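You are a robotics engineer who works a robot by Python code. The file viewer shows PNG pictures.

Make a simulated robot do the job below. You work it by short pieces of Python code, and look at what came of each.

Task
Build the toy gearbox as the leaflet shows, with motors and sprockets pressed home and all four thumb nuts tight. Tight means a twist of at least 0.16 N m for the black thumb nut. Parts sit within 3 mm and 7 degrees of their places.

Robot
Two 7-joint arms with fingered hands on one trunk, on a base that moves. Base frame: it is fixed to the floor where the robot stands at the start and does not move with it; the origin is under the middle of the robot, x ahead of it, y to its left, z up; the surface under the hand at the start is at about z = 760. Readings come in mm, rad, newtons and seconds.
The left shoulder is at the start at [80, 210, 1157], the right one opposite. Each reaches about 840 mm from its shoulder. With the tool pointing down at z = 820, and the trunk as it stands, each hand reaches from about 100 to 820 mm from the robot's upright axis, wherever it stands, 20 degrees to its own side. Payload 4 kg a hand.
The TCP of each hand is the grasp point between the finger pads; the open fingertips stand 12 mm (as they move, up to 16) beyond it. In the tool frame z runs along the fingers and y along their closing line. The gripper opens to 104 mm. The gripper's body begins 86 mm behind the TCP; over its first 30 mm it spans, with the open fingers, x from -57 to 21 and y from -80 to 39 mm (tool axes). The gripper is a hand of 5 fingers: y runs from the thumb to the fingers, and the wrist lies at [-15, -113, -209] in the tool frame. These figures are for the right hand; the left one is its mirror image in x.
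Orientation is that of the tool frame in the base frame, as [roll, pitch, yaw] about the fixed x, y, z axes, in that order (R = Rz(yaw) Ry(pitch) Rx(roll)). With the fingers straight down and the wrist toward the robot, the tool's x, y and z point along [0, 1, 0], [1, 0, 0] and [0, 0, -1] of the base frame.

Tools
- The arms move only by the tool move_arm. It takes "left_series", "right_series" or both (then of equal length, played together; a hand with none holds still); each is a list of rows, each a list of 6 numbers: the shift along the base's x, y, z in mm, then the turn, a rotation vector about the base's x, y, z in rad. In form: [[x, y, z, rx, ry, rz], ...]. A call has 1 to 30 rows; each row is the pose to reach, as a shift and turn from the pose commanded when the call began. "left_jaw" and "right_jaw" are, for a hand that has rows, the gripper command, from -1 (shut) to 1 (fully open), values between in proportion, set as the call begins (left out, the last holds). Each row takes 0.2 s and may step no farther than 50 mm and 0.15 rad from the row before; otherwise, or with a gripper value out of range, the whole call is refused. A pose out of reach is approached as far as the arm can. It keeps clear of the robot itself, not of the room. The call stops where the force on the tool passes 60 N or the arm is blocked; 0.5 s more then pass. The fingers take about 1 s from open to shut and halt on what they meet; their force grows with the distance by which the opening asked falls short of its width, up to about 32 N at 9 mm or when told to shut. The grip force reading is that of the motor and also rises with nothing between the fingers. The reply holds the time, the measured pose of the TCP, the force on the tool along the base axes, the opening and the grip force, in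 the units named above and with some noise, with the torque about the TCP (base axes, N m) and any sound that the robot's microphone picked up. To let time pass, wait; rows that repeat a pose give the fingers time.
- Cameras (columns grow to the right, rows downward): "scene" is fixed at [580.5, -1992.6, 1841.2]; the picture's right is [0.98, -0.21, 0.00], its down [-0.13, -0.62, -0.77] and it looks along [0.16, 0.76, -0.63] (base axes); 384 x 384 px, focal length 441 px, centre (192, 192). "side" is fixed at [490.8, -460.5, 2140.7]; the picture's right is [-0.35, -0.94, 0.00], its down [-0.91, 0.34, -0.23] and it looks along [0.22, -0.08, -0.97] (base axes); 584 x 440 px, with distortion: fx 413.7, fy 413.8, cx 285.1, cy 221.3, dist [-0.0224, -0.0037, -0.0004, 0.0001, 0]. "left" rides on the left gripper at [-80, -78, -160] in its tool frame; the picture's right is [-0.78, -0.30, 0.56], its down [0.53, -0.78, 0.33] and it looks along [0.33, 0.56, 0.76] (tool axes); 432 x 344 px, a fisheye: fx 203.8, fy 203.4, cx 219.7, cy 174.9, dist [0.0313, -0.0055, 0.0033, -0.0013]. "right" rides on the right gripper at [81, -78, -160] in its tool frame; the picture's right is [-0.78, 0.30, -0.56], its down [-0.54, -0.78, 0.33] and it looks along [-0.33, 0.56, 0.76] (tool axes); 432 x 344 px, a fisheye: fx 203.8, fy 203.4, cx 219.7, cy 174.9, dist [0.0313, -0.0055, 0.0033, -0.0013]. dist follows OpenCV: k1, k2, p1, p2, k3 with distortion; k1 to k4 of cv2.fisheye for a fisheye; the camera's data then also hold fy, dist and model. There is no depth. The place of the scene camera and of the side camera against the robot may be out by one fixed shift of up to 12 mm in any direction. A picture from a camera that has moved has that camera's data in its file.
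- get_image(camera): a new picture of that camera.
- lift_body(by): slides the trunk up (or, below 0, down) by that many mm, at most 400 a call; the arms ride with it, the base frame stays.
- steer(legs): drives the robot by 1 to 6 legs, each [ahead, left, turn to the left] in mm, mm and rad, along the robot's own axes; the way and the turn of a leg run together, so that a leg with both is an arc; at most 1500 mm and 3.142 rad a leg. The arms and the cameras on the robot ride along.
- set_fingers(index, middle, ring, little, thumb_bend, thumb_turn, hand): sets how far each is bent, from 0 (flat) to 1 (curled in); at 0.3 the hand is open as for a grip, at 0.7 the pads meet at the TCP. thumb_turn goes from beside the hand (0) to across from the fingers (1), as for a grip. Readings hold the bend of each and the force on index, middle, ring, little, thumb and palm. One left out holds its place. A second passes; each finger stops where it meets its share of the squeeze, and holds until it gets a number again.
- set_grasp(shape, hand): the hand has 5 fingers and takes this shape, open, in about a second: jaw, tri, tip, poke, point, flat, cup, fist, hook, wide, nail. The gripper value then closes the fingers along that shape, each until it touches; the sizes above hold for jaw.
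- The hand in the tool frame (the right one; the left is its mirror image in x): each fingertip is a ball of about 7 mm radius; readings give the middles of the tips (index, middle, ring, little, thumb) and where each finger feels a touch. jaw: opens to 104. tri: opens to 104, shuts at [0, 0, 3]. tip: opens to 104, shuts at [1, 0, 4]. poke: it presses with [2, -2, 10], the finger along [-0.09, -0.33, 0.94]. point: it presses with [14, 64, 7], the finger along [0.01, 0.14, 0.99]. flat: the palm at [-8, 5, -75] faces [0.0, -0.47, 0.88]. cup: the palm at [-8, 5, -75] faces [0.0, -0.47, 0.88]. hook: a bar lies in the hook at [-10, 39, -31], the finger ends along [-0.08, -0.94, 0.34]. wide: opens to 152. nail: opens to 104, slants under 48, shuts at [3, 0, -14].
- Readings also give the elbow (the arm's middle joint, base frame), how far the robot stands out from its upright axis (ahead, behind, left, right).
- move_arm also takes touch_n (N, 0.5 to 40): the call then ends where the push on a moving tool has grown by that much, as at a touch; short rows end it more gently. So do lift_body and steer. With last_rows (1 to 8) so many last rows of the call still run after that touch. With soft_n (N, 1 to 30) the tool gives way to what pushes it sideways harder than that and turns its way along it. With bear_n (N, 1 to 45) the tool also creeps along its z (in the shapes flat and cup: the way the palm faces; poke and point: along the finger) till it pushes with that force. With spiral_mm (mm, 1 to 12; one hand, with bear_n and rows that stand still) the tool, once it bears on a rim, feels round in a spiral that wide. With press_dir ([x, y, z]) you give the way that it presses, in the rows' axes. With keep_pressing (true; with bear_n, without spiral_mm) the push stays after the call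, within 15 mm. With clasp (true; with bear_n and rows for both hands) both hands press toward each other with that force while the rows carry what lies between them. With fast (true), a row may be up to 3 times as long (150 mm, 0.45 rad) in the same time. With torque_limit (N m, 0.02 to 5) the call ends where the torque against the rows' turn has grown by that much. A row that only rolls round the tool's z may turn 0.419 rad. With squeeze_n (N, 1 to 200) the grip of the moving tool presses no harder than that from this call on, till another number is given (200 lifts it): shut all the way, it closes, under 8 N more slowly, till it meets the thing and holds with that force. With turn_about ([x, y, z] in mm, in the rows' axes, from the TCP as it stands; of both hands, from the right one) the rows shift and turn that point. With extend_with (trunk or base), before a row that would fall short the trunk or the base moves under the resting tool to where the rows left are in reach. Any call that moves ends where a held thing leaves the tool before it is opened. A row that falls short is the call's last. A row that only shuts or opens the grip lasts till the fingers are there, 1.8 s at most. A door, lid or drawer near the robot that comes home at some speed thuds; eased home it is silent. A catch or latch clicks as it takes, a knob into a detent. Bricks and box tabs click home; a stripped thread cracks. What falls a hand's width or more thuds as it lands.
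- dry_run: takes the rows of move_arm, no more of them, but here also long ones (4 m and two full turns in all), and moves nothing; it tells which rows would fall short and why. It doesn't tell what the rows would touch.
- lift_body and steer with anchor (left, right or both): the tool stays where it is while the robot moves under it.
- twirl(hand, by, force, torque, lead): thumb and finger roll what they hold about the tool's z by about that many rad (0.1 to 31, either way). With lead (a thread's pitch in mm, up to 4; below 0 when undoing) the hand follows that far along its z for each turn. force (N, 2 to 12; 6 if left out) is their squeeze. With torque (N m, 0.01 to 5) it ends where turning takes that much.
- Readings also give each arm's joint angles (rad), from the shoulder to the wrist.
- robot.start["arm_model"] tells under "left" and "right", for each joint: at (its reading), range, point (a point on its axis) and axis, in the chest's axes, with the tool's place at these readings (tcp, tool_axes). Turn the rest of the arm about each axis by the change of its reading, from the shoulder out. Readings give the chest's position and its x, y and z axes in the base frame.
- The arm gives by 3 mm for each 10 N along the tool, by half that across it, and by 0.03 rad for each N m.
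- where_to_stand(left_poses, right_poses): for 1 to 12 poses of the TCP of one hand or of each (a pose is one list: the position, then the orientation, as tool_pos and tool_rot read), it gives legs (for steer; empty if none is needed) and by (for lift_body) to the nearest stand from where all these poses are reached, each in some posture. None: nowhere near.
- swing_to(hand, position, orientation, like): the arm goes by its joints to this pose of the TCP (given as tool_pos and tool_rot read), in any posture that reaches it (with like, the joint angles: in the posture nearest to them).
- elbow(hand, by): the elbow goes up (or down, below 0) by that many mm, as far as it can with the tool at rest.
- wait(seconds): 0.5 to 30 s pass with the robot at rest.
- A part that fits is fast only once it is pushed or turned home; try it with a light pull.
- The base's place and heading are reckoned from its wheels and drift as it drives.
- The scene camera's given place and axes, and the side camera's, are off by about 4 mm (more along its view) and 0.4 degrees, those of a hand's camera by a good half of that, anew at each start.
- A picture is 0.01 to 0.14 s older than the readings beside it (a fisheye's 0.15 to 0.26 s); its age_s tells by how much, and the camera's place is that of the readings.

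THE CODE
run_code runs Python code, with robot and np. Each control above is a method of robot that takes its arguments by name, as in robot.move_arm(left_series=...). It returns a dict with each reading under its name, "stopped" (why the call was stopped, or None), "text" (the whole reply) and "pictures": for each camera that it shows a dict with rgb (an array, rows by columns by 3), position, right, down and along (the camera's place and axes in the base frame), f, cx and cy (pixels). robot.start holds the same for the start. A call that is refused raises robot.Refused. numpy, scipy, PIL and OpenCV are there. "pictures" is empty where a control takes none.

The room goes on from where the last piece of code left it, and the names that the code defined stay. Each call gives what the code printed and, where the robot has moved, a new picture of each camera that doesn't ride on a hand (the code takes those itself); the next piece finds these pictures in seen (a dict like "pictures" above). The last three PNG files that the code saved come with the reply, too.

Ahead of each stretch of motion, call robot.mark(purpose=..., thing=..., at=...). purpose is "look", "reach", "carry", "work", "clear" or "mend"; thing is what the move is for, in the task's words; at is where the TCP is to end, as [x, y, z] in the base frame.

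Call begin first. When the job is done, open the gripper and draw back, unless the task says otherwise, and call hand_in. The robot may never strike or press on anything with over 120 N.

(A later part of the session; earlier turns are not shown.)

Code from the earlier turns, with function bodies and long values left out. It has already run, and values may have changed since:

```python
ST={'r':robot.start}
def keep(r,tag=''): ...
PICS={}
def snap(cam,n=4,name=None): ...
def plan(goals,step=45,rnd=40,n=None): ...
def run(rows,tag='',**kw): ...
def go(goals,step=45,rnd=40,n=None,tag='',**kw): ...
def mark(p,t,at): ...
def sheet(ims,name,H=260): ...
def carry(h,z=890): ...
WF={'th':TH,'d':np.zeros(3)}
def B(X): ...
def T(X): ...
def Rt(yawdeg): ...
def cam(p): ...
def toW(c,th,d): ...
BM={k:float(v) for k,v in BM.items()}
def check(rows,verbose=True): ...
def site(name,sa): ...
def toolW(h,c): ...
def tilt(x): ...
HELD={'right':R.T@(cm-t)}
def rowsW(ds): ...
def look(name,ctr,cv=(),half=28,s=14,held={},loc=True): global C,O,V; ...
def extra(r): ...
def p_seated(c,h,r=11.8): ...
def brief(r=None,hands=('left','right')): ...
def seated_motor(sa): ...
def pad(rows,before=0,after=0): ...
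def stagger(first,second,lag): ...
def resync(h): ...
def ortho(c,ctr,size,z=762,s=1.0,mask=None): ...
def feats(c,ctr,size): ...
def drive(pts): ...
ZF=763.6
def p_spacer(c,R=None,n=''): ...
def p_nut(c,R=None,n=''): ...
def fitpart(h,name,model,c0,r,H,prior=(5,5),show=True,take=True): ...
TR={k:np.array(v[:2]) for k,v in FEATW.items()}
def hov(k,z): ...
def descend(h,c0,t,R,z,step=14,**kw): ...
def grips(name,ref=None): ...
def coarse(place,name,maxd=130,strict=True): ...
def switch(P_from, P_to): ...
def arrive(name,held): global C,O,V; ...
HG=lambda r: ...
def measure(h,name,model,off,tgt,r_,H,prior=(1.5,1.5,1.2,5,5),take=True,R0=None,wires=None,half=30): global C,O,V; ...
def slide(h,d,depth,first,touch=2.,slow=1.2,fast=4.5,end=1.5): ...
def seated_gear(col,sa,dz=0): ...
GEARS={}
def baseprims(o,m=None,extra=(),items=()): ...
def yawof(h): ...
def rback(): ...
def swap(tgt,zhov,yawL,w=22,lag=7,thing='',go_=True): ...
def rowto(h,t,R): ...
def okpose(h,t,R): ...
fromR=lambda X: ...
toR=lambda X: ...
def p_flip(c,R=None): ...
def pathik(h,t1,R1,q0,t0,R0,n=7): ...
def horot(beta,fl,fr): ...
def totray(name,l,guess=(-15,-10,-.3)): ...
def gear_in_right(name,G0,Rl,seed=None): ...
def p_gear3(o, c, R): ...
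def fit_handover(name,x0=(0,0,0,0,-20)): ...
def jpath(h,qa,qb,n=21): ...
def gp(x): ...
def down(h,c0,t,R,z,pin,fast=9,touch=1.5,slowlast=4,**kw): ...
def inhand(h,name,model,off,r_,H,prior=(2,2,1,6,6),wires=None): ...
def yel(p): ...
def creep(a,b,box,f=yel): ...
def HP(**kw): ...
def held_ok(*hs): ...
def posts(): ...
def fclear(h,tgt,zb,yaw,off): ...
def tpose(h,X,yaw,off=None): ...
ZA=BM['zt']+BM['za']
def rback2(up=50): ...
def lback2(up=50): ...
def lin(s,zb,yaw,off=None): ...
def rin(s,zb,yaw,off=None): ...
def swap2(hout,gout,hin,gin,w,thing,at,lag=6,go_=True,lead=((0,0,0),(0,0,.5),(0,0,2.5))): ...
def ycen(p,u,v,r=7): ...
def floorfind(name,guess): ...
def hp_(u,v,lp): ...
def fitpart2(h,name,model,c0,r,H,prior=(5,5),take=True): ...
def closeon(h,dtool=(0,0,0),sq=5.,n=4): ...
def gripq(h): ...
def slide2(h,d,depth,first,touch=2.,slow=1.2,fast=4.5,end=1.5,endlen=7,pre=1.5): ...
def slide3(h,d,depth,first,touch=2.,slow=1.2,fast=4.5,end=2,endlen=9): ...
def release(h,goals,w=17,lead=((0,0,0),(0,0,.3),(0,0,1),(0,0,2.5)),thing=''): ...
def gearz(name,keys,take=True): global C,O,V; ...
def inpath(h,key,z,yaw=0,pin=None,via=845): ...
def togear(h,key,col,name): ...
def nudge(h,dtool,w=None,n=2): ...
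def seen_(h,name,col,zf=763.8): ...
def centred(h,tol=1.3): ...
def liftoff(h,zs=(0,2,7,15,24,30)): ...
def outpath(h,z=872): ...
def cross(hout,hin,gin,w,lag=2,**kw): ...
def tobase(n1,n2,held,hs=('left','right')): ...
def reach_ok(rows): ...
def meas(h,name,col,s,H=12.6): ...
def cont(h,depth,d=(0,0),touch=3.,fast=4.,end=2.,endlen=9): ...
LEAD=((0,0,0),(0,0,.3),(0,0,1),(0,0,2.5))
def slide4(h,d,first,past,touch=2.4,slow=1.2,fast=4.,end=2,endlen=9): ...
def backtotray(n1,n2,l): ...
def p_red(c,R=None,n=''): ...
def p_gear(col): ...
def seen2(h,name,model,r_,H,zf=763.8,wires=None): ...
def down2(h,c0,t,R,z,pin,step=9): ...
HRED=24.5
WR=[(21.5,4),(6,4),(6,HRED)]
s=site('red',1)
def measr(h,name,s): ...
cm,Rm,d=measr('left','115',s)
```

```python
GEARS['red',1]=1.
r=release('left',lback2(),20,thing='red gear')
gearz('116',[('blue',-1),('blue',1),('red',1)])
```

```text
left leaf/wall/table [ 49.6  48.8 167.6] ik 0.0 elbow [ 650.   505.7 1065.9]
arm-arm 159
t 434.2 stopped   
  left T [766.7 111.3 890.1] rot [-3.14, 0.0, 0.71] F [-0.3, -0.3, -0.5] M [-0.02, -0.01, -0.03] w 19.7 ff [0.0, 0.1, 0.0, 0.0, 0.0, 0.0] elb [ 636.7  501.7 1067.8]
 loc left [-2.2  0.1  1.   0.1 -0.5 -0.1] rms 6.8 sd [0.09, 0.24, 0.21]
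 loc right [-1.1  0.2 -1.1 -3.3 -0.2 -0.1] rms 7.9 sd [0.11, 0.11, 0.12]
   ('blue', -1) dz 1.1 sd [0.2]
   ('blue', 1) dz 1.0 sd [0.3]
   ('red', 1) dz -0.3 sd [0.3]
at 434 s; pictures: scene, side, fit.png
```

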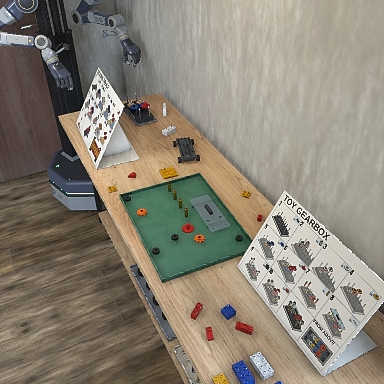

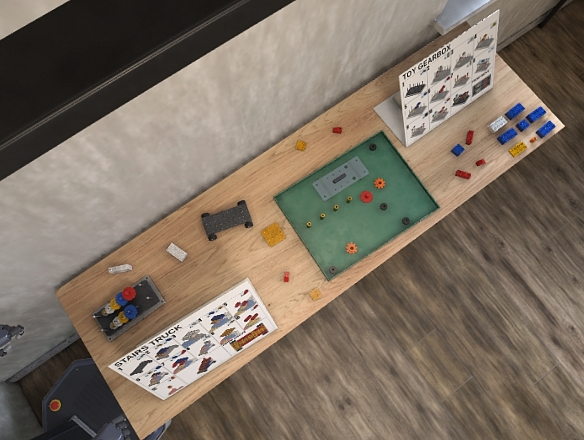

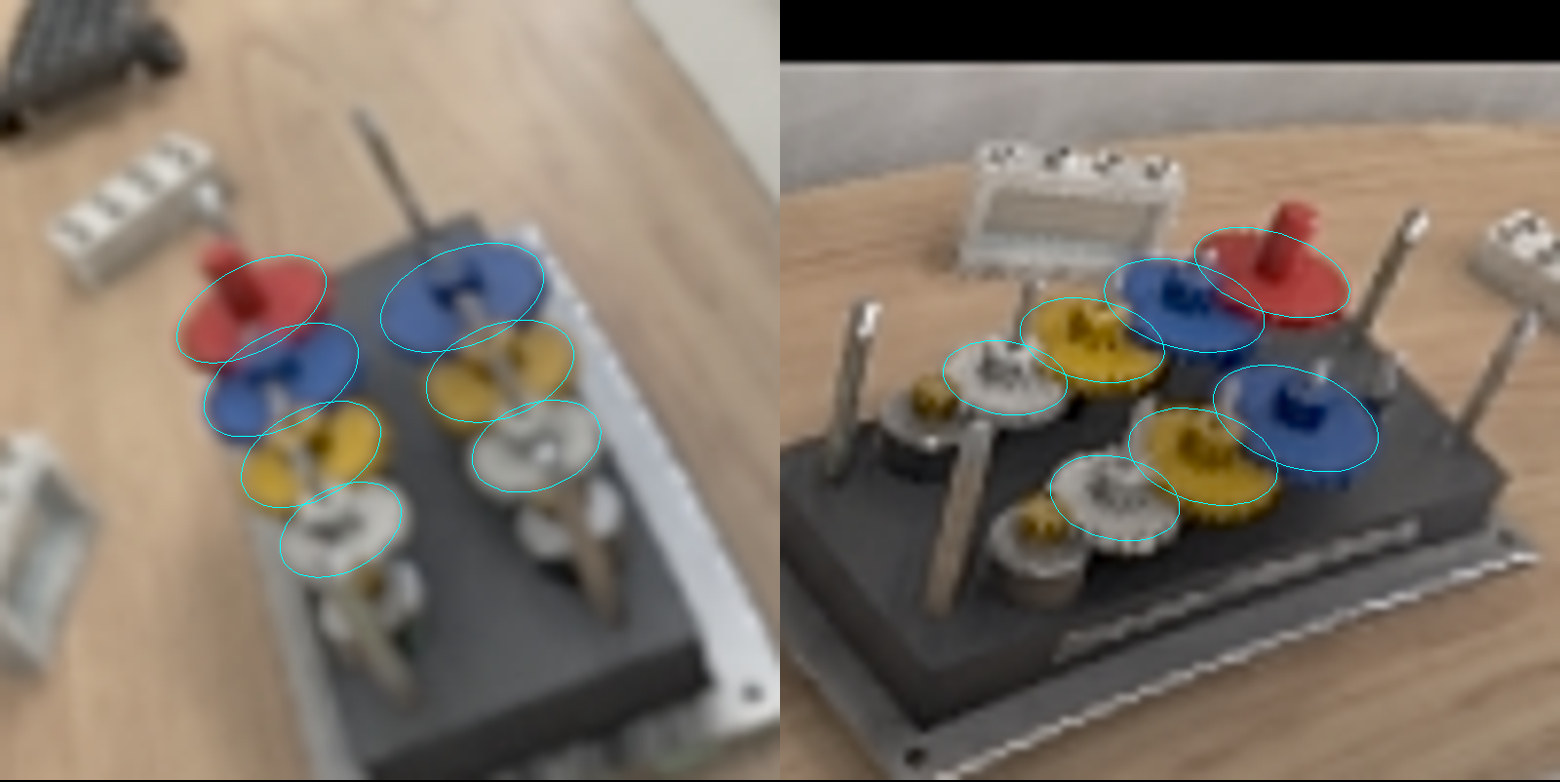

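```python
GEARS['red',1]=0.
mark('reach','red gear',B([526,-1033,780]))
backtotray('117','118',-915)
mark('reach','red gear',hov('red1',764))
rows=plan({'right':inpath('right','red1',792)},42,30); check(rows); assert reach_ok(rows); r=run(rows); brief(hands=('right',))
c0,t,R,ims=fitpart2('right','119',p_red,[*TR['red1'],ZF],21.5,HRED)
assert np.linalg.norm(c0[:2]-TR['red1'])<10
r=down2('right',c0,t,R,764.5,np.array([2.9,-1.2,0])); o=seen2('right','120',p_red,21.5,HRED,wires=WR)
```

```text
t 437.9 None  odo [13.4 11.4] 2.6 w 19.7 20.0
 coarse 19 of 85 scale 0.9963 shift [ 3.2 19.7] dth 2.3
 robot at [11.9 11.4] 0.3
t 443.0 None  odo [  30.1 -901. ] 1.1 w 19.7 20.0
 coarse 108 of 343 scale 1.0042 shift [-16.5  -3.8] dth -1.57
 robot at [  37.8 -924.7] 3.0
 tray-base [  7.8 -23.7] 1.87
right leaf/wall/table [381.  286.4 168.2] ik 0.0 elbow [  115.8 -1084.    986.1]
arm-arm 179
t 445.4 stopped   
  right T [  527.9 -1035.6   791.5] rot [3.138, -0.008, 1.979] F [1.1, -0.4, 0.7] M [-0.02, 0.02, 0.01] w 20.1 ff [0.0, 0.1, 0.0, 0.1, 0.0, 0.0] elb [  114.  -1084.1   984.1]
 part right [  527.7 -1033.1   763.6] in tool [ 2.5 -1.1 27.2] tool z 790.8 rms 3.7
t 447.2 stopped   
  right T [  527.4 -1036.2   765.6] rot [-3.139, 0.001, 1.978] F [1.3, 0.4, -1.0] M [-0.04, -0.02, 0.0] w 20.1 ff [0.0, 0.0, 0.1, 0.0, 0.0, 0.0] elb [  115.5 -1082.    983. ]
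  right w 20.1 F 0.0 0.0 tips [  3.4  17.  -13.8] [  3.9 -17.3 -15.2] mid [  3.6  -0.2 -14.5] touch None None
 in hand right [ 2.3 -0.9  1.5] tilt deg [-0.1  0. ] rms 4.0 [0.2 0.2 0.1 0.5 0.5]
at 447 s; pictures: scene, side, fit.png
```

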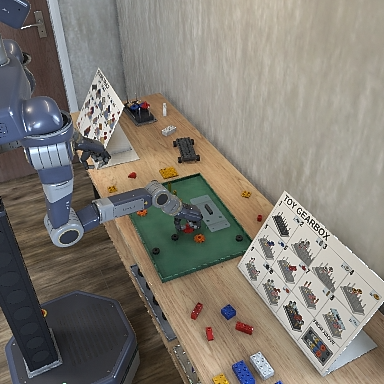

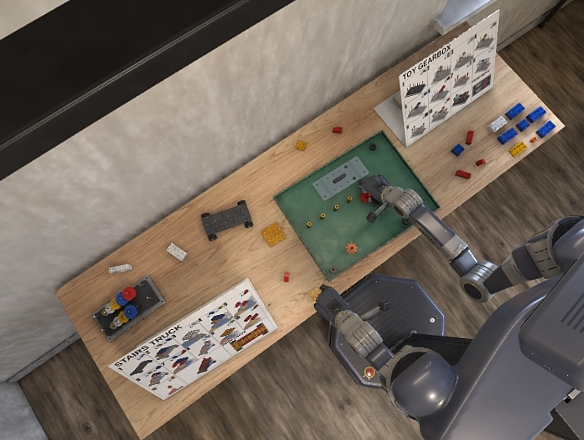

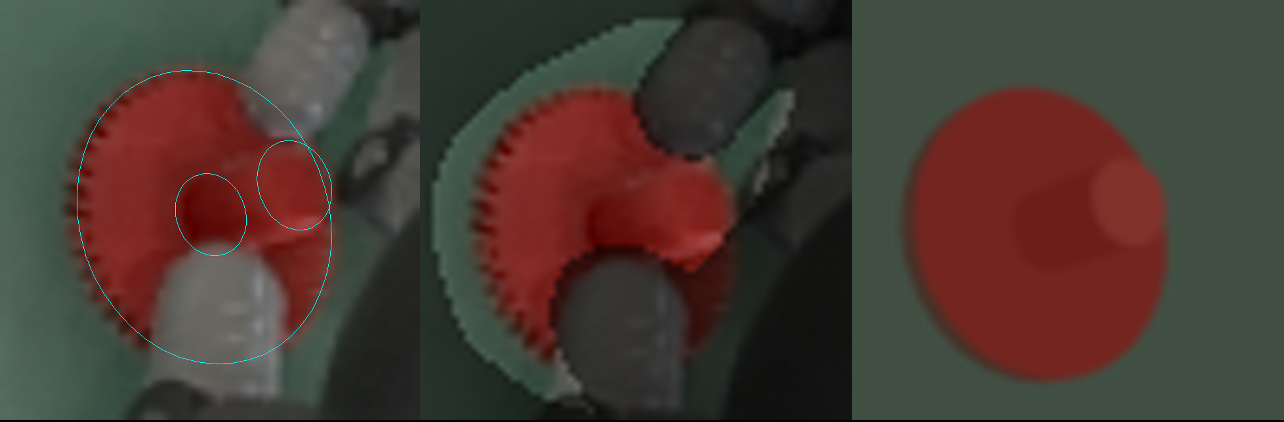

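```python
r=closeon('right',sq=5.5,n=3); gripq('right')
if centred('right'):
    mark('carry','red gear',carry('right')[0]); ok=liftoff('right'); snap('right',4,'r121'); o,ims=inhand('right','121',p_red,(2.8,-1.5,1.5),21.5,HRED,prior=(3,3,.3,4,4),wires=WR); HELD['right']=o; sheet(ims,'fit.png',420)
```

```text
t 448.9 stopped   
  right T [  528.3 -1037.4   764.6] rot [-3.139, 0.001, 1.978] F [-0.3, -0.2, 0.5] M [-0.01, -0.01, -0.04] w 7.6 ff [4.3, 0.0, 0.1, 0.1, 4.3, 0.1] elb [  116.7 -1081.6   986.2]
  right w 7.6 F 4.3 4.3 tips [  3.4   9.3 -14. ] [  2.9 -13.4 -15.5] mid [  3.1  -2.  -14.8] touch [3.4, 4.7, -12.6] [2.5, -7.7, -14.8]
  touch offset -0.2
  right w 7.5 F 4.0 4.1 tips [  3.4   9.3 -14. ] [  2.9 -13.4 -15.5] mid [  3.1  -2.  -14.8] touch [3.6, 4.5, -14.6] [2.9, -6.9, -15.2]
 held [('right', 7.5, 4.0, 4.1)]
  touch offset 0.1
 in hand right [ 4.  -1.9  1.5] tilt deg [ 2.  -0.6] rms 3.9 [0.3 0.3 0.3 1.9 2.1]
at 451 s; pictures: scene, side, fit.png
```

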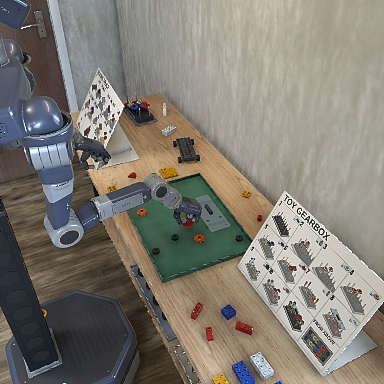

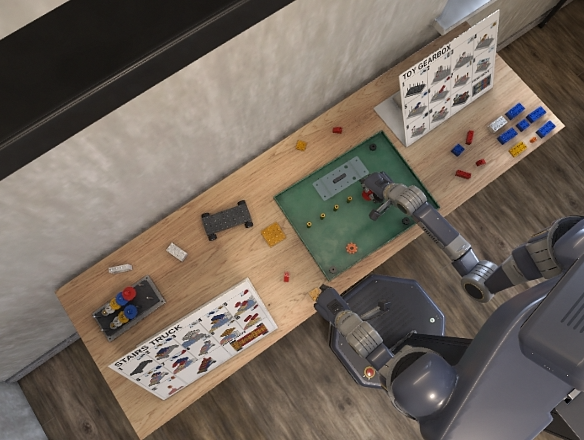

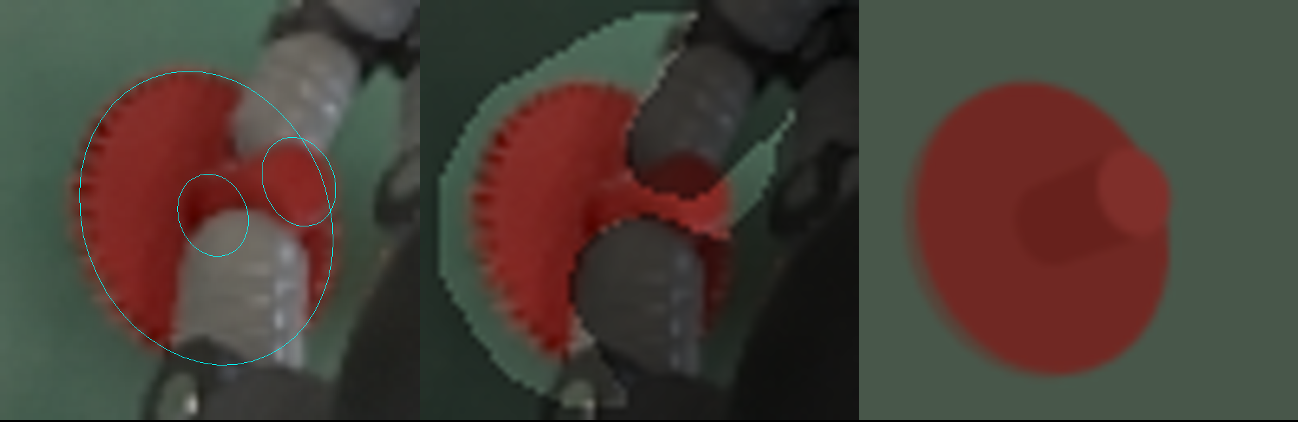

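```python
r=keep(robot.set_grasp(shape='tip',hand='left'))
PT={'left':np.array([-.4,-.8,0]),'right':np.array([.6,-.8,0])}
mark('reach','brass spacer',hov('sp1',799))
r=cross('right','left',inpath('left','sp1',822,pin=PT['left'],via=862),22,lag=0); held_ok('right'); gripq('left')
c0,t,R,ims=fitpart2('left','122',p_spacer,[*TR['sp1'],ZF],6.3,38.5); sheet(ims,'fit.png',520)
```

```text
lag 0 103
t 453.9 stopped   
  left T [ 555.3 -807.6  820.8] rot [3.141, 0.001, 1.979] F [-0.4, -0.3, -0.4] M [0.03, -0.04, -0.01] w 23.0 ff [0.0, 0.1, 0.0, 0.0, 0.1, 0.0] elb [ 155.5 -699.2  986.8]
  right T [  327.9 -1110.5   890.5] rot [-3.14, -0.003, 2.025] F [-0.3, 0.5, -0.6] M [0.01, -0.01, 0.01] w 6.8 ff [3.0, 0.1, 0.0, 0.0, 3.0, 0.0] elb [    8.9 -1346.6  1117. ]
 held [('right', 6.8, 3.0, 3.0)]
  left w 23.0 F 0.0 0.1 tips [ 0.3 18.3  4.2] [  0.7 -18.5   3. ] mid [ 0.5 -0.1  3.6] touch None None
 part left [ 552.9 -805.8  763.6] in tool [ 1.5 -2.2 56.5] tool z 820.1 rms 2.6
at 454 s; pictures: scene, side, fit.png
```

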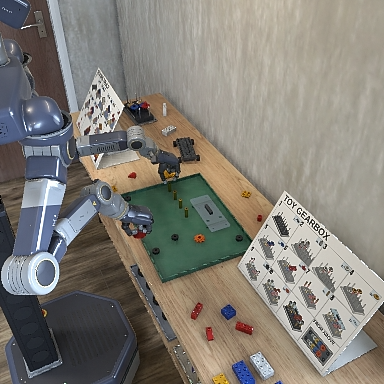

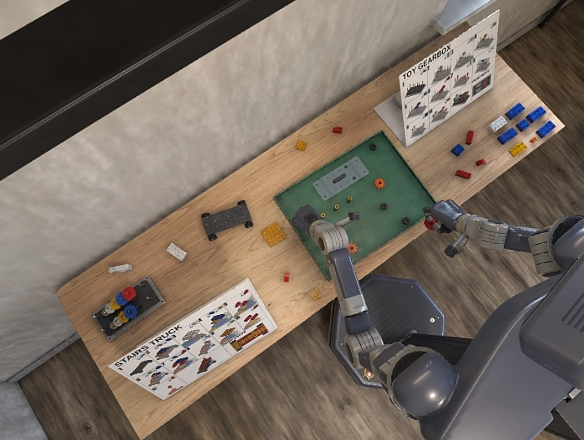

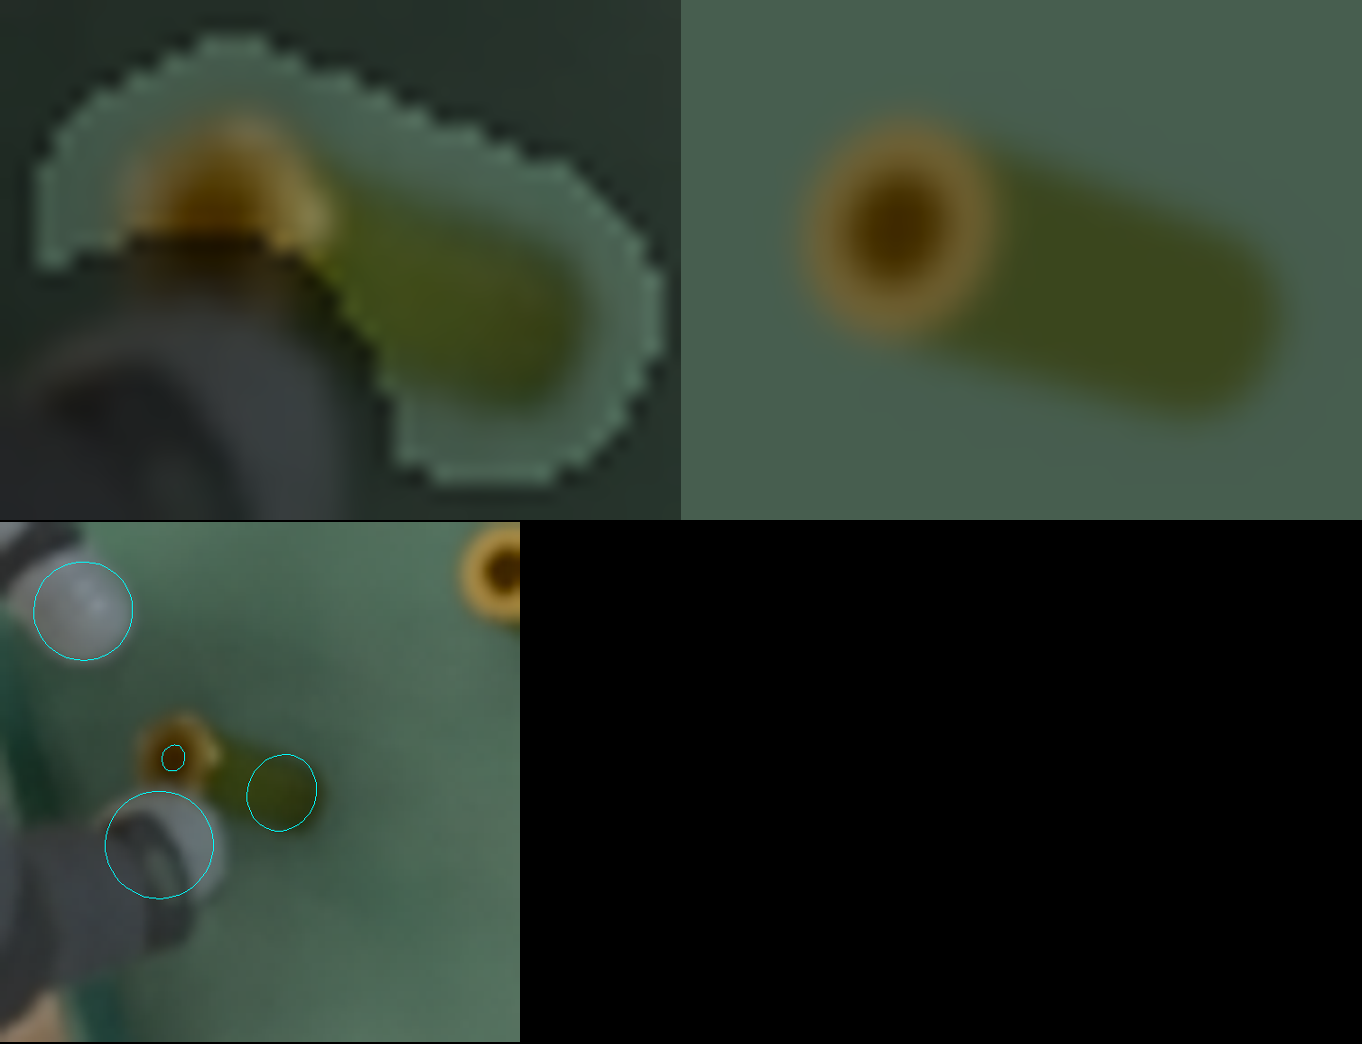

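```python
WS=[(6.3,0),(6.3,38.5),(3.2,38.5)]
def seen3(h,name,model,r_,H,zf=763.8,wires=None,x0=0):
    snap(h,4,h[0]+name); c=toW(cam(PICS[h[0]+name]),WF['th'],WF['d']); zz=toolW(h,c)[0]
    o,ims=inhand(h,name,model,(x0,-.5,zz[2]-zf),r_,H,prior=(3,3,.1,.5,.5),wires=wires); sheet(ims,'fit.png',420); return o
r=down2('left',c0,t,R,798.5,np.array([0.,-.5,0])); o=seen3('left','123',p_spacer,6.3,38.5,wires=WS)
```

```text
t 455.7 stopped   
  left T [ 552.9 -804.4  800. ] rot [-3.14, 0.001, 1.979] F [0.6, -0.1, 0.5] M [0.03, -0.01, 0.0] w 23.0 ff [0.0, 0.0, 0.0, 0.0, 0.1, 0.0] elb [ 154.2 -702.8  982.5]
  left w 23.0 F 0.0 0.1 tips [ 0.3 18.3  4.2] [  0.7 -18.5   3. ] mid [ 0.5 -0.1  3.6] touch None None
 in hand left [ 0.5 -0.5 36.2] tilt deg [0. 0.] rms 2.8 [0.4 0.4 0.1 0.5 0.5]
at 456 s; pictures: scene, side, fit.png
```

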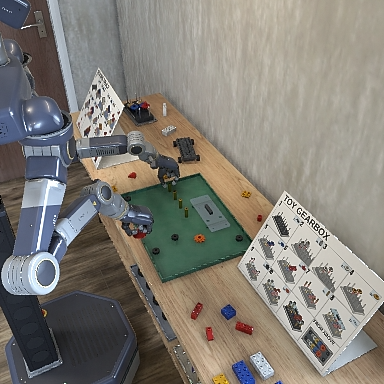

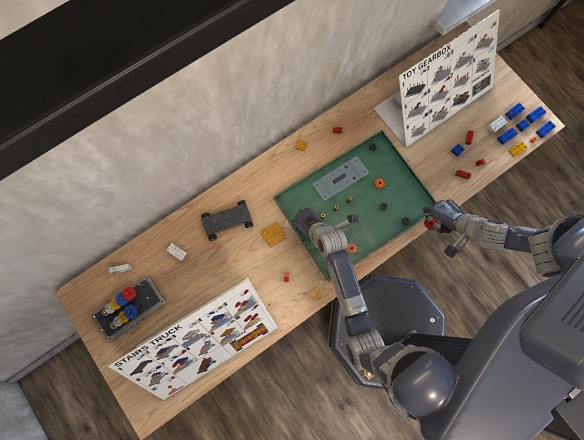

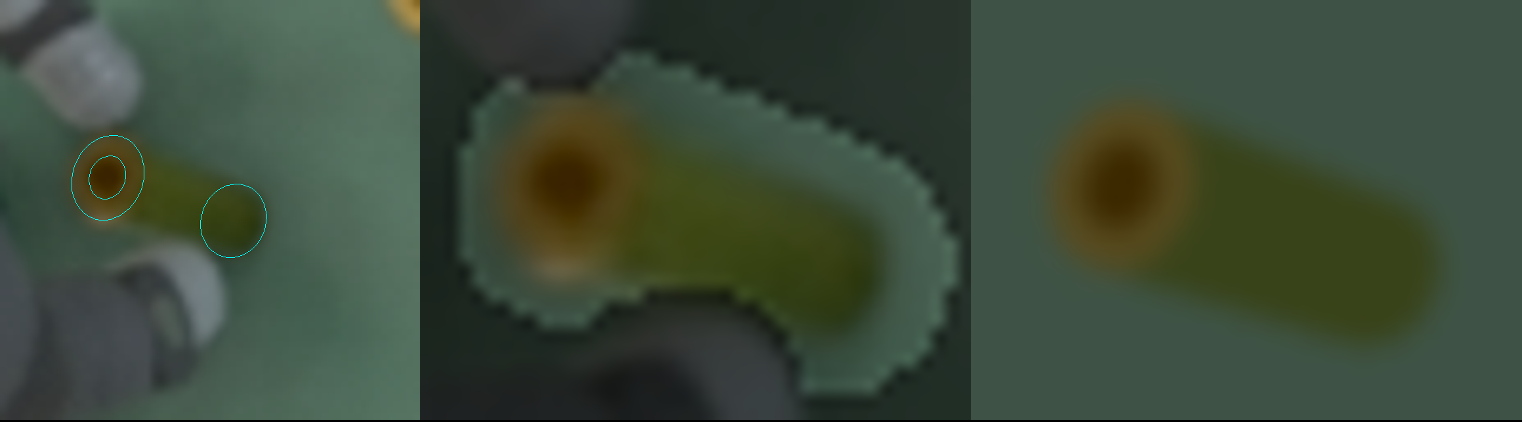

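```python
r=closeon('left',sq=6,n=3); gripq('left')
if centred('left'):
    mark('carry','brass spacer',carry('left',905)[0]); ok=liftoff('left'); snap('left',4,'l124'); o,ims=inhand('left','124',p_spacer,(0.3,-.7,36.2),6.3,38.5,prior=(3,3,.3,6,6),wires=WS); HELD['left']=o; sheet(ims,'fit.png',420)
gripq('right')
```

```text
t 457.2 stopped   
  left T [ 552.9 -804.4  800.5] rot [-3.14, 0.001, 1.979] F [0.3, -0.1, 1.1] M [-0.04, 0.0, 0.02] w 7.4 ff [5.3, 0.1, 0.0, 0.1, 5.0, 0.0] elb [ 154.2 -702.8  982.5]
  left w 7.4 F 5.3 5.0 tips [-1.  11.8  4.8] [ -0.1 -11.5   3. ] mid [-0.6  0.2  3.9] touch [-1.1, 6.9, 3.2] [-1.1, -5.1, 2.6]
  touch offset -0.55
  left w 7.8 F 5.7 5.7 tips [-1.  11.8  4.8] [ -0.1 -11.5   3. ] mid [-0.6  0.2  3.9] touch [-0.3, 7.7, 4.3] [-1.0, -5.4, 3.0]
 held [('left', 7.8, 5.7, 5.7)]
  touch offset -0.1
 in hand left [-0.4 -0.6 36.2] tilt deg [ 1.4 -0. ] rms 3.6 [0.7 0.7 0.3 2.5 2.4]
  right w 6.8 F 2.9 3.0 tips [  4.3   9.2 -13.1] [  2.2 -14.3 -15.2] mid [  3.2  -2.6 -14.1] touch [3.0, 4.8, -13.7] [2.1, -7.2, -13.4]
at 459 s; pictures: scene, side, fit.png
```

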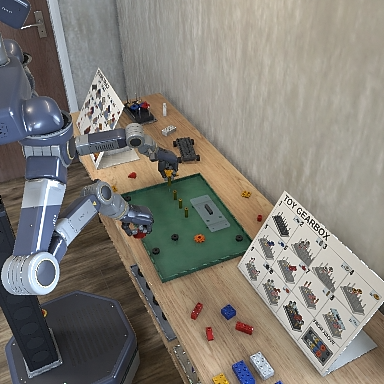

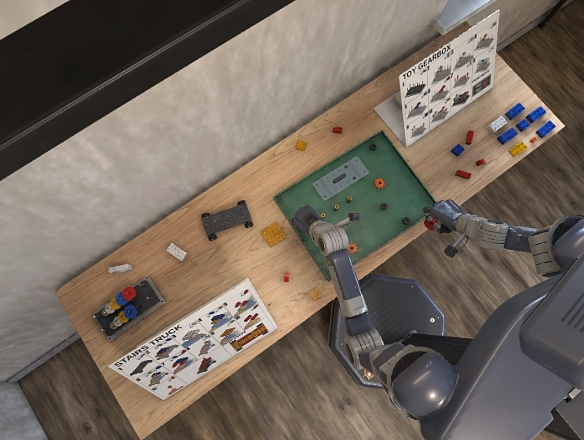

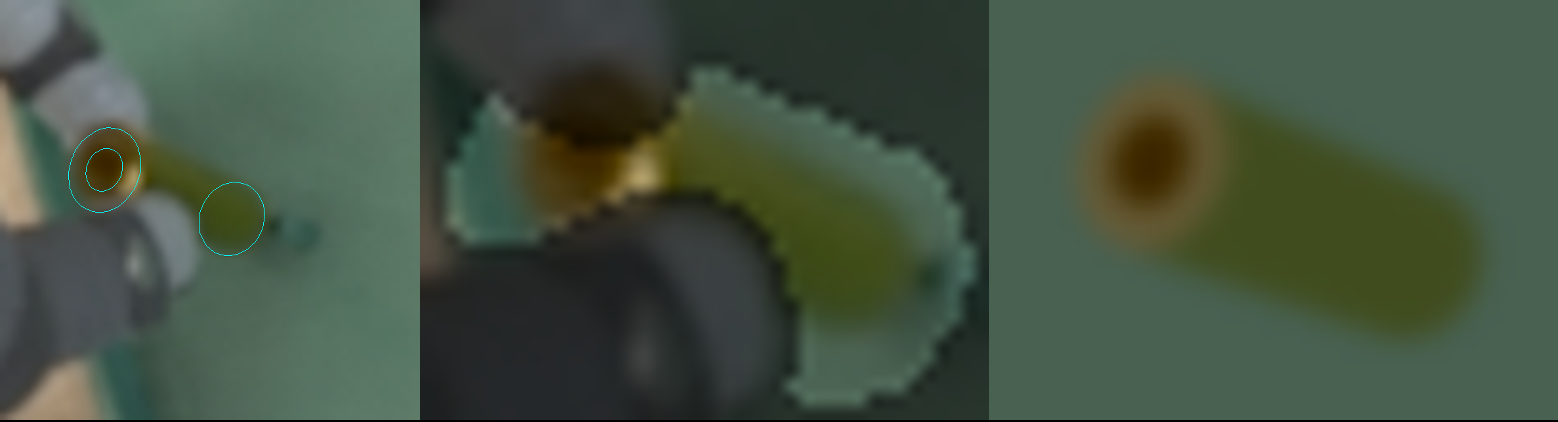

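```python
r=go({'left':outpath('left',890)},step=42,rnd=30); held_ok('left','right')
mark('carry','red gear',B([655,-214,850]))
tobase('125','126',HP(left=(6.3,39),right=(21.7,25)))
s=site('red',-1)
for yw in(-110,-120,-125,-130): print(yw,fclear('right',s,BM['zt']+30,yw,HELD['right']))
def rin(s,zb,yaw,off=None):
    oz=(HELD['right'] if off is None else off)[2]
    return [(B((560,5,max(890,zb+oz+28))),Rt(-95 if yaw<-72 else -58)),tpose('right',[s[0],s[1]+14,max(zb+22,866)],yaw,off),tpose('right',[s[0],s[1],zb],yaw,off)]
def lin(s,zb,yaw,off=None):
    oz=(HELD['left'] if off is None else off)[2]
    return [(B([740,10,max(890,zb+oz+28)]),Rt((yaw-72)/2)),tpose('left',[s[0]+2,s[1]+16,max(zb+22,866)],yaw,off),tpose('left',[s[0],s[1],zb],yaw,off)]
rows=plan({'right':rin(s,ZA+6,-120)},42,30); check(rows); print(reach_ok(rows))
```

```text
held [('left', 7.8, 5.5, 5.5), ('right', 6.8, 2.9, 3.0)]
t 467.2 None  odo [-5.9 30.7] 1.5 w 9.3 6.8
 held [('left', 9.3, 5.6, 5.9), ('right', 6.8, 2.9, 3.0)]
 coarse 24 of 96 scale 0.9975 shift [2.9 2.5] dth 1.48
 robot at [34.2 44.1] -1.1
t 471.1 None  odo [499.7 307.3] -74.8 w 7.4 6.7
 held [('left', 7.4, 5.4, 5.2), ('right', 6.7, 2.9, 2.8)]
  left w 7.4 F 5.4 5.2 tips [-1.  11.8  4.8] [  0.1 -10.8   3. ] mid [-0.5  0.5  3.9] touch [-0.7, 8.4, 3.9] [-2.0, -5.4, 2.8]
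  right w 6.7 F 2.9 2.8 tips [  4.5   9.3 -14.1] [  2.2 -14.3 -15.2] mid [  3.4  -2.5 -14.6] touch [3.3, 4.7, -13.0] [2.0, -7.0, -14.1]
 coarse 625 of 1201 scale 0.9988 shift [-8.1 -0.5] dth -1.26
 robot at [499.2 304.9] -73.5
 loc left [-1.7  0.6  1.   0.2 -1.6  2.3] rms 6.7 sd [0.08, 0.24, 0.23]
 loc right [-0.2  0.4  0.5 -3.1 -0.7  0.5] rms 7.8 sd [0.1, 0.1, 0.12]
[-1.  -0.5]
 robot [497.6 305.2] -73.4
-110 (np.float64(2.0), [2.0, -16.0, -19.0], [655.0, -188.0, 834.0])
-120 (np.float64(3.5), [2.0, -16.0, -19.0], [655.0, -188.0, 834.0])
-125 (np.float64(4.4), [2.0, -16.0, -19.0], [655.0, -188.0, 834.0])
-130 (np.float64(5.5), [2.0, -16.0, -19.0], [655.0, -188.0, 834.0])
right leaf/wall/table [ 36.4  95.2 167.8] ik 0.0 elbow [ 470.6   91.9 1035.1]
arm-arm 26
True
at 471 s; pictures: scene, side
```

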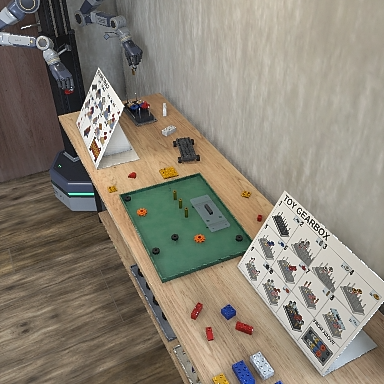

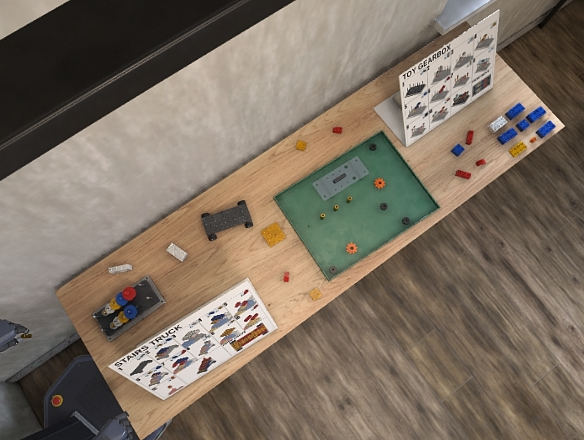

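```python
rows=plan({'right':rin(s,ZA+6,-127)},42,30); assert reach_ok(rows); check(rows)
mark('carry','red gear',tpose('right',[s[0],s[1],BM['zt']+30],-127)[0])
r=run(rows); brief(); held_ok('left','right')
cm,Rm,d=measr('right','127',s)
```

```text
right leaf/wall/table [ 36.7  92.6 167.7] ik 0.0 elbow [ 481.6   85.  1044.5]
arm-arm 26
t 474.9 stopped   
  left T [766.7  90.2 888.3] rot [-3.14, -0.003, 0.719] F [0.3, -0.9, -0.2] M [0.02, 0.01, 0.0] w 6.7 ff [5.2, 0.0, 0.1, 0.0, 5.2, 0.0] elb [ 648.3  483.7 1070.1]
  right T [ 652.1 -214.9  842.9] rot [-3.141, 0.003, -0.209] F [0.1, 0.5, 0.2] M [-0.03, 0.0, -0.02] w 6.5 ff [3.5, 0.1, 0.0, 0.0, 3.4, 0.0] elb [ 483.8   83.8 1041.3]
 held [('left', 6.7, 5.2, 5.2), ('right', 6.5, 3.5, 3.4)]
 loc left [ 0.5 -0.1  0.2 -0.  -1.4 -0.7] rms 6.1 sd [0.09, 0.25, 0.24]
 loc right [ 0.1  0.9 -1.  -0.1  4.9 -0.8] rms 8.4 sd [0.04, 0.04, 0.1]
 off target [1.2 0.  7.8] axis tilt deg [-0.7 -4. ] in tool [ 3.9 -1.9  1. ] rms [9.7 6.1] sd [0.26, 0.18, 0.29]
at 475 s; pictures: scene, side, fit.png
```

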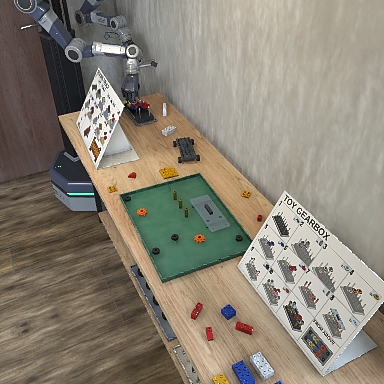

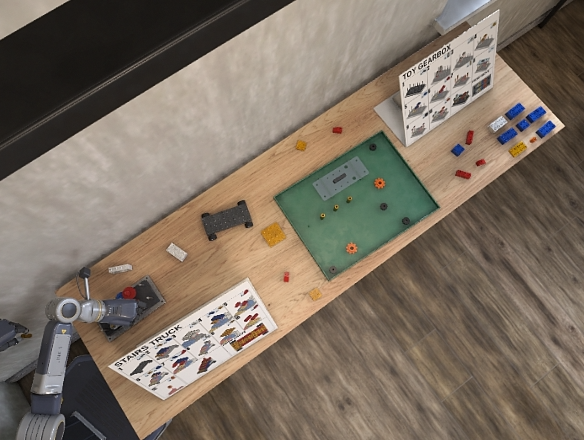

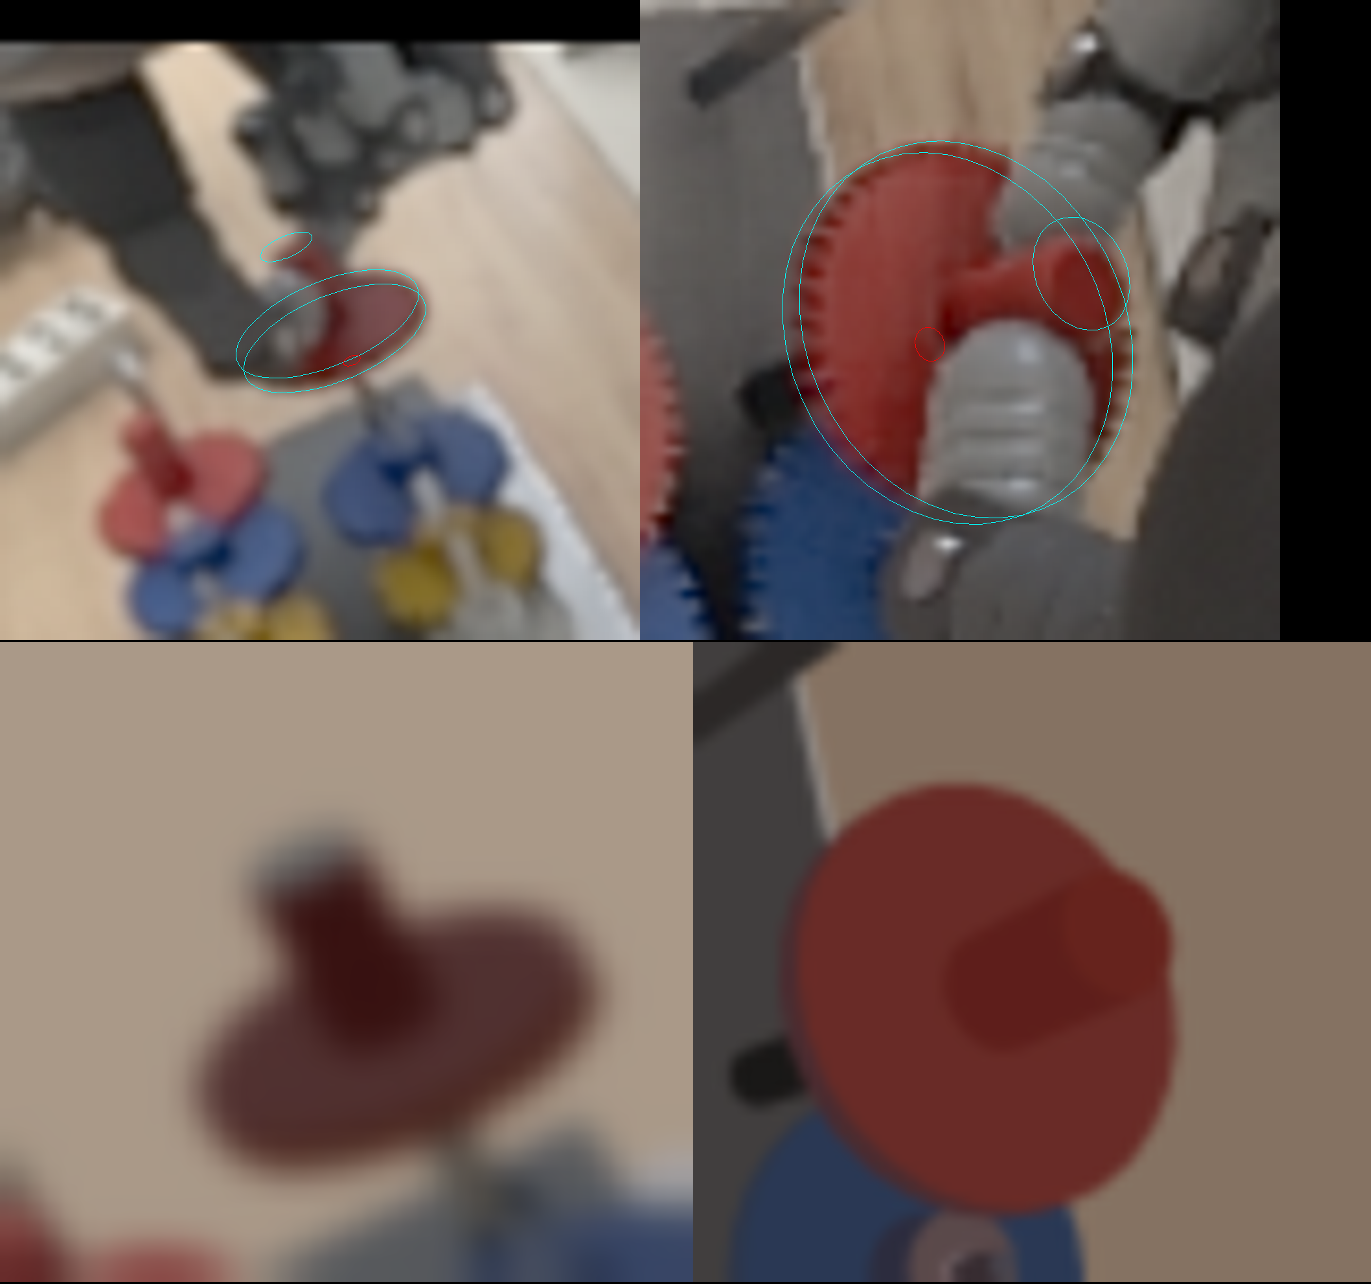

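```python
w=slide4('right',d[:2],7.8,15.6,touch=2.6); gripq('left')
```

```text
t 477.9 stopped stopped in row 12 (right hand): the force on the tool changed by as mu  
  right T [ 650.5 -214.6  821.9] rot [-3.141, 0.003, -0.209] F [-0.1, 0.3, 1.0] M [0.01, 0.0, -0.01] w 7.2 ff [3.5, 0.0, 0.1, 0.0, 3.8, 0.0] elb [ 481.8   83.4 1043.7]
  went 21.0 past tip 13.2 of 15.6
  right w 7.2 F 3.5 3.8 tips [  4.5   9.3 -14.1] [  2.6 -13.  -15.4] mid [  3.5  -1.8 -14.8] touch [4.3, 5.6, -12.3] [2.8, -6.8, -13.9]
  left w 8.1 F 5.2 5.1 tips [-1.  11.8  4.8] [  0.2 -10.9   2.8] mid [-0.4  0.5  3.8] touch [0.2, 9.0, 3.4] [-1.0, -5.3, 2.7]
at 478 s; pictures: scene, side
```

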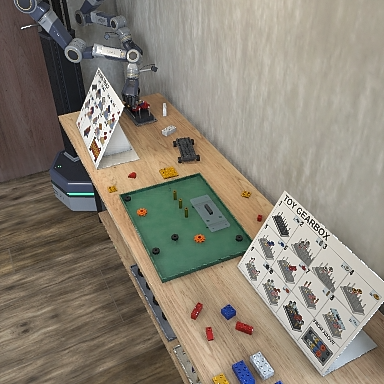

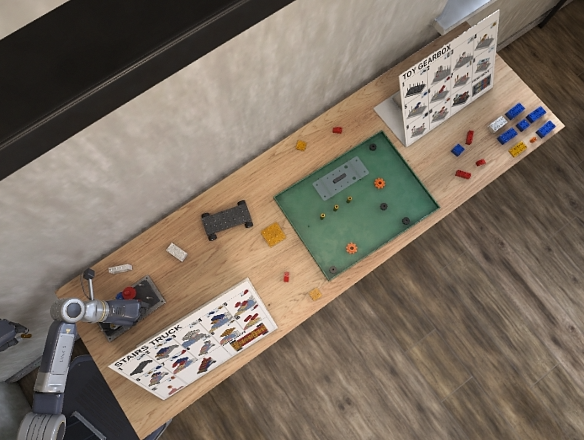

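```python
z1=T(ST['r']['right_tool_pos'])[2]
r=run({'right':rowsW([[0,0,-1.2],[0,0,-2.]])}); brief(hands=('right',)); print('went',z1-T(r['right_tool_pos'])[2])
GEARS['red',-1]=0.
ZS=BM['zt']+BM['zs']; s=site('stud1',1)
for yw in(-80,-70,-60,-50): print(yw,fclear('left',s,BM['zt'],yw,HELD['left']))
r=swap2('right',rback2(),'left',lin(s,ZS+6,-60),19,'brass spacer',tpose('left',[s[0],s[1],BM['zt']],-60)[0],lead=LEAD); held_ok('left')
def meass(h,name,s):
    cm,Rm=measure(h,name,p_spacer,HELD[h],s+[0,0,BM['zs']],6.3,38.5,prior=(2,2,.7,5,5),wires=[(6.3,0),(6.3,38.5),(3.2,38.5)],half=32)
    return cm,Rm,(s+[0,0,BM['zs']])-cm
cm,Rm,d=meass('left','128',s)
```

```text
t 478.8 stopped   
  right T [ 650.5 -215.6  820.7] rot [3.141, 0.0, -0.218] F [0.0, -0.1, 2.9] M [-0.01, -0.01, 0.0] w 6.8 ff [5.5, 0.0, 0.0, 0.1, 5.1, 0.1] elb [ 480.6   82.8 1045.2]
went 1.1999999999999318
-80 (np.float64(4.6), [-1.0, -25.0, -26.0], [705.0, -214.0, 842.0])
-70 (np.float64(6.8), [-1.0, -25.0, -26.0], [705.0, -214.0, 842.0])
-60 (np.float64(9.9), [-1.0, -25.0, -26.0], [705.0, -214.0, 842.0])
-50 (np.float64(13.6), [-1.0, -25.0, -26.0], [705.0, -214.0, 842.0])
lag 12 24
left leaf/wall/table [ 52.9  48.7 167.7] ik 0.0 elbow [ 751.2  127.3 1032. ]
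right leaf/wall/table [ 34.   92.7 167.9] ik 0.0 elbow [  79.   234.1 1116.2]
arm-arm 28
t 485.4 stopped   
  left T [ 706.7 -259.2  883. ] rot [3.14, 0.005, 0.954] F [0.5, -0.6, -0.8] M [0.01, -0.03, 0.02] w 9.7 ff [5.3, 0.1, 0.0, 0.0, 5.1, 0.1] elb [ 759.4  128.  1032. ]
  right T [386.  -21.8 889.1] rot [-3.138, -0.007, 0.713] F [-0.2, 0.0, 0.5] M [-0.01, -0.04, 0.0] w 18.7 ff [0.0, 0.0, 0.0, 0.0, 0.0, 0.1] elb [  79.6  233.2 1113.8]
 held [('left', 9.7, 5.3, 5.1)]
 loc left [ 0.1  0.4 -1.4 -1.9  0.5  0.2] rms 6.7 sd [0.09, 0.07, 0.19]
 loc right [ 0.6 -0.4 -0.4 -4.3 -0.3 -1.9] rms 7.7 sd [0.11, 0.11, 0.12]
 off target [ 0.6 -0.9  5.8] axis tilt deg [-0.6  0. ] in tool [-1.6 -0.3 36.3] rms [5.3 8.1] sd [0.43, 0.27, 0.44]
at 485 s; pictures: scene, side, fit.png
```

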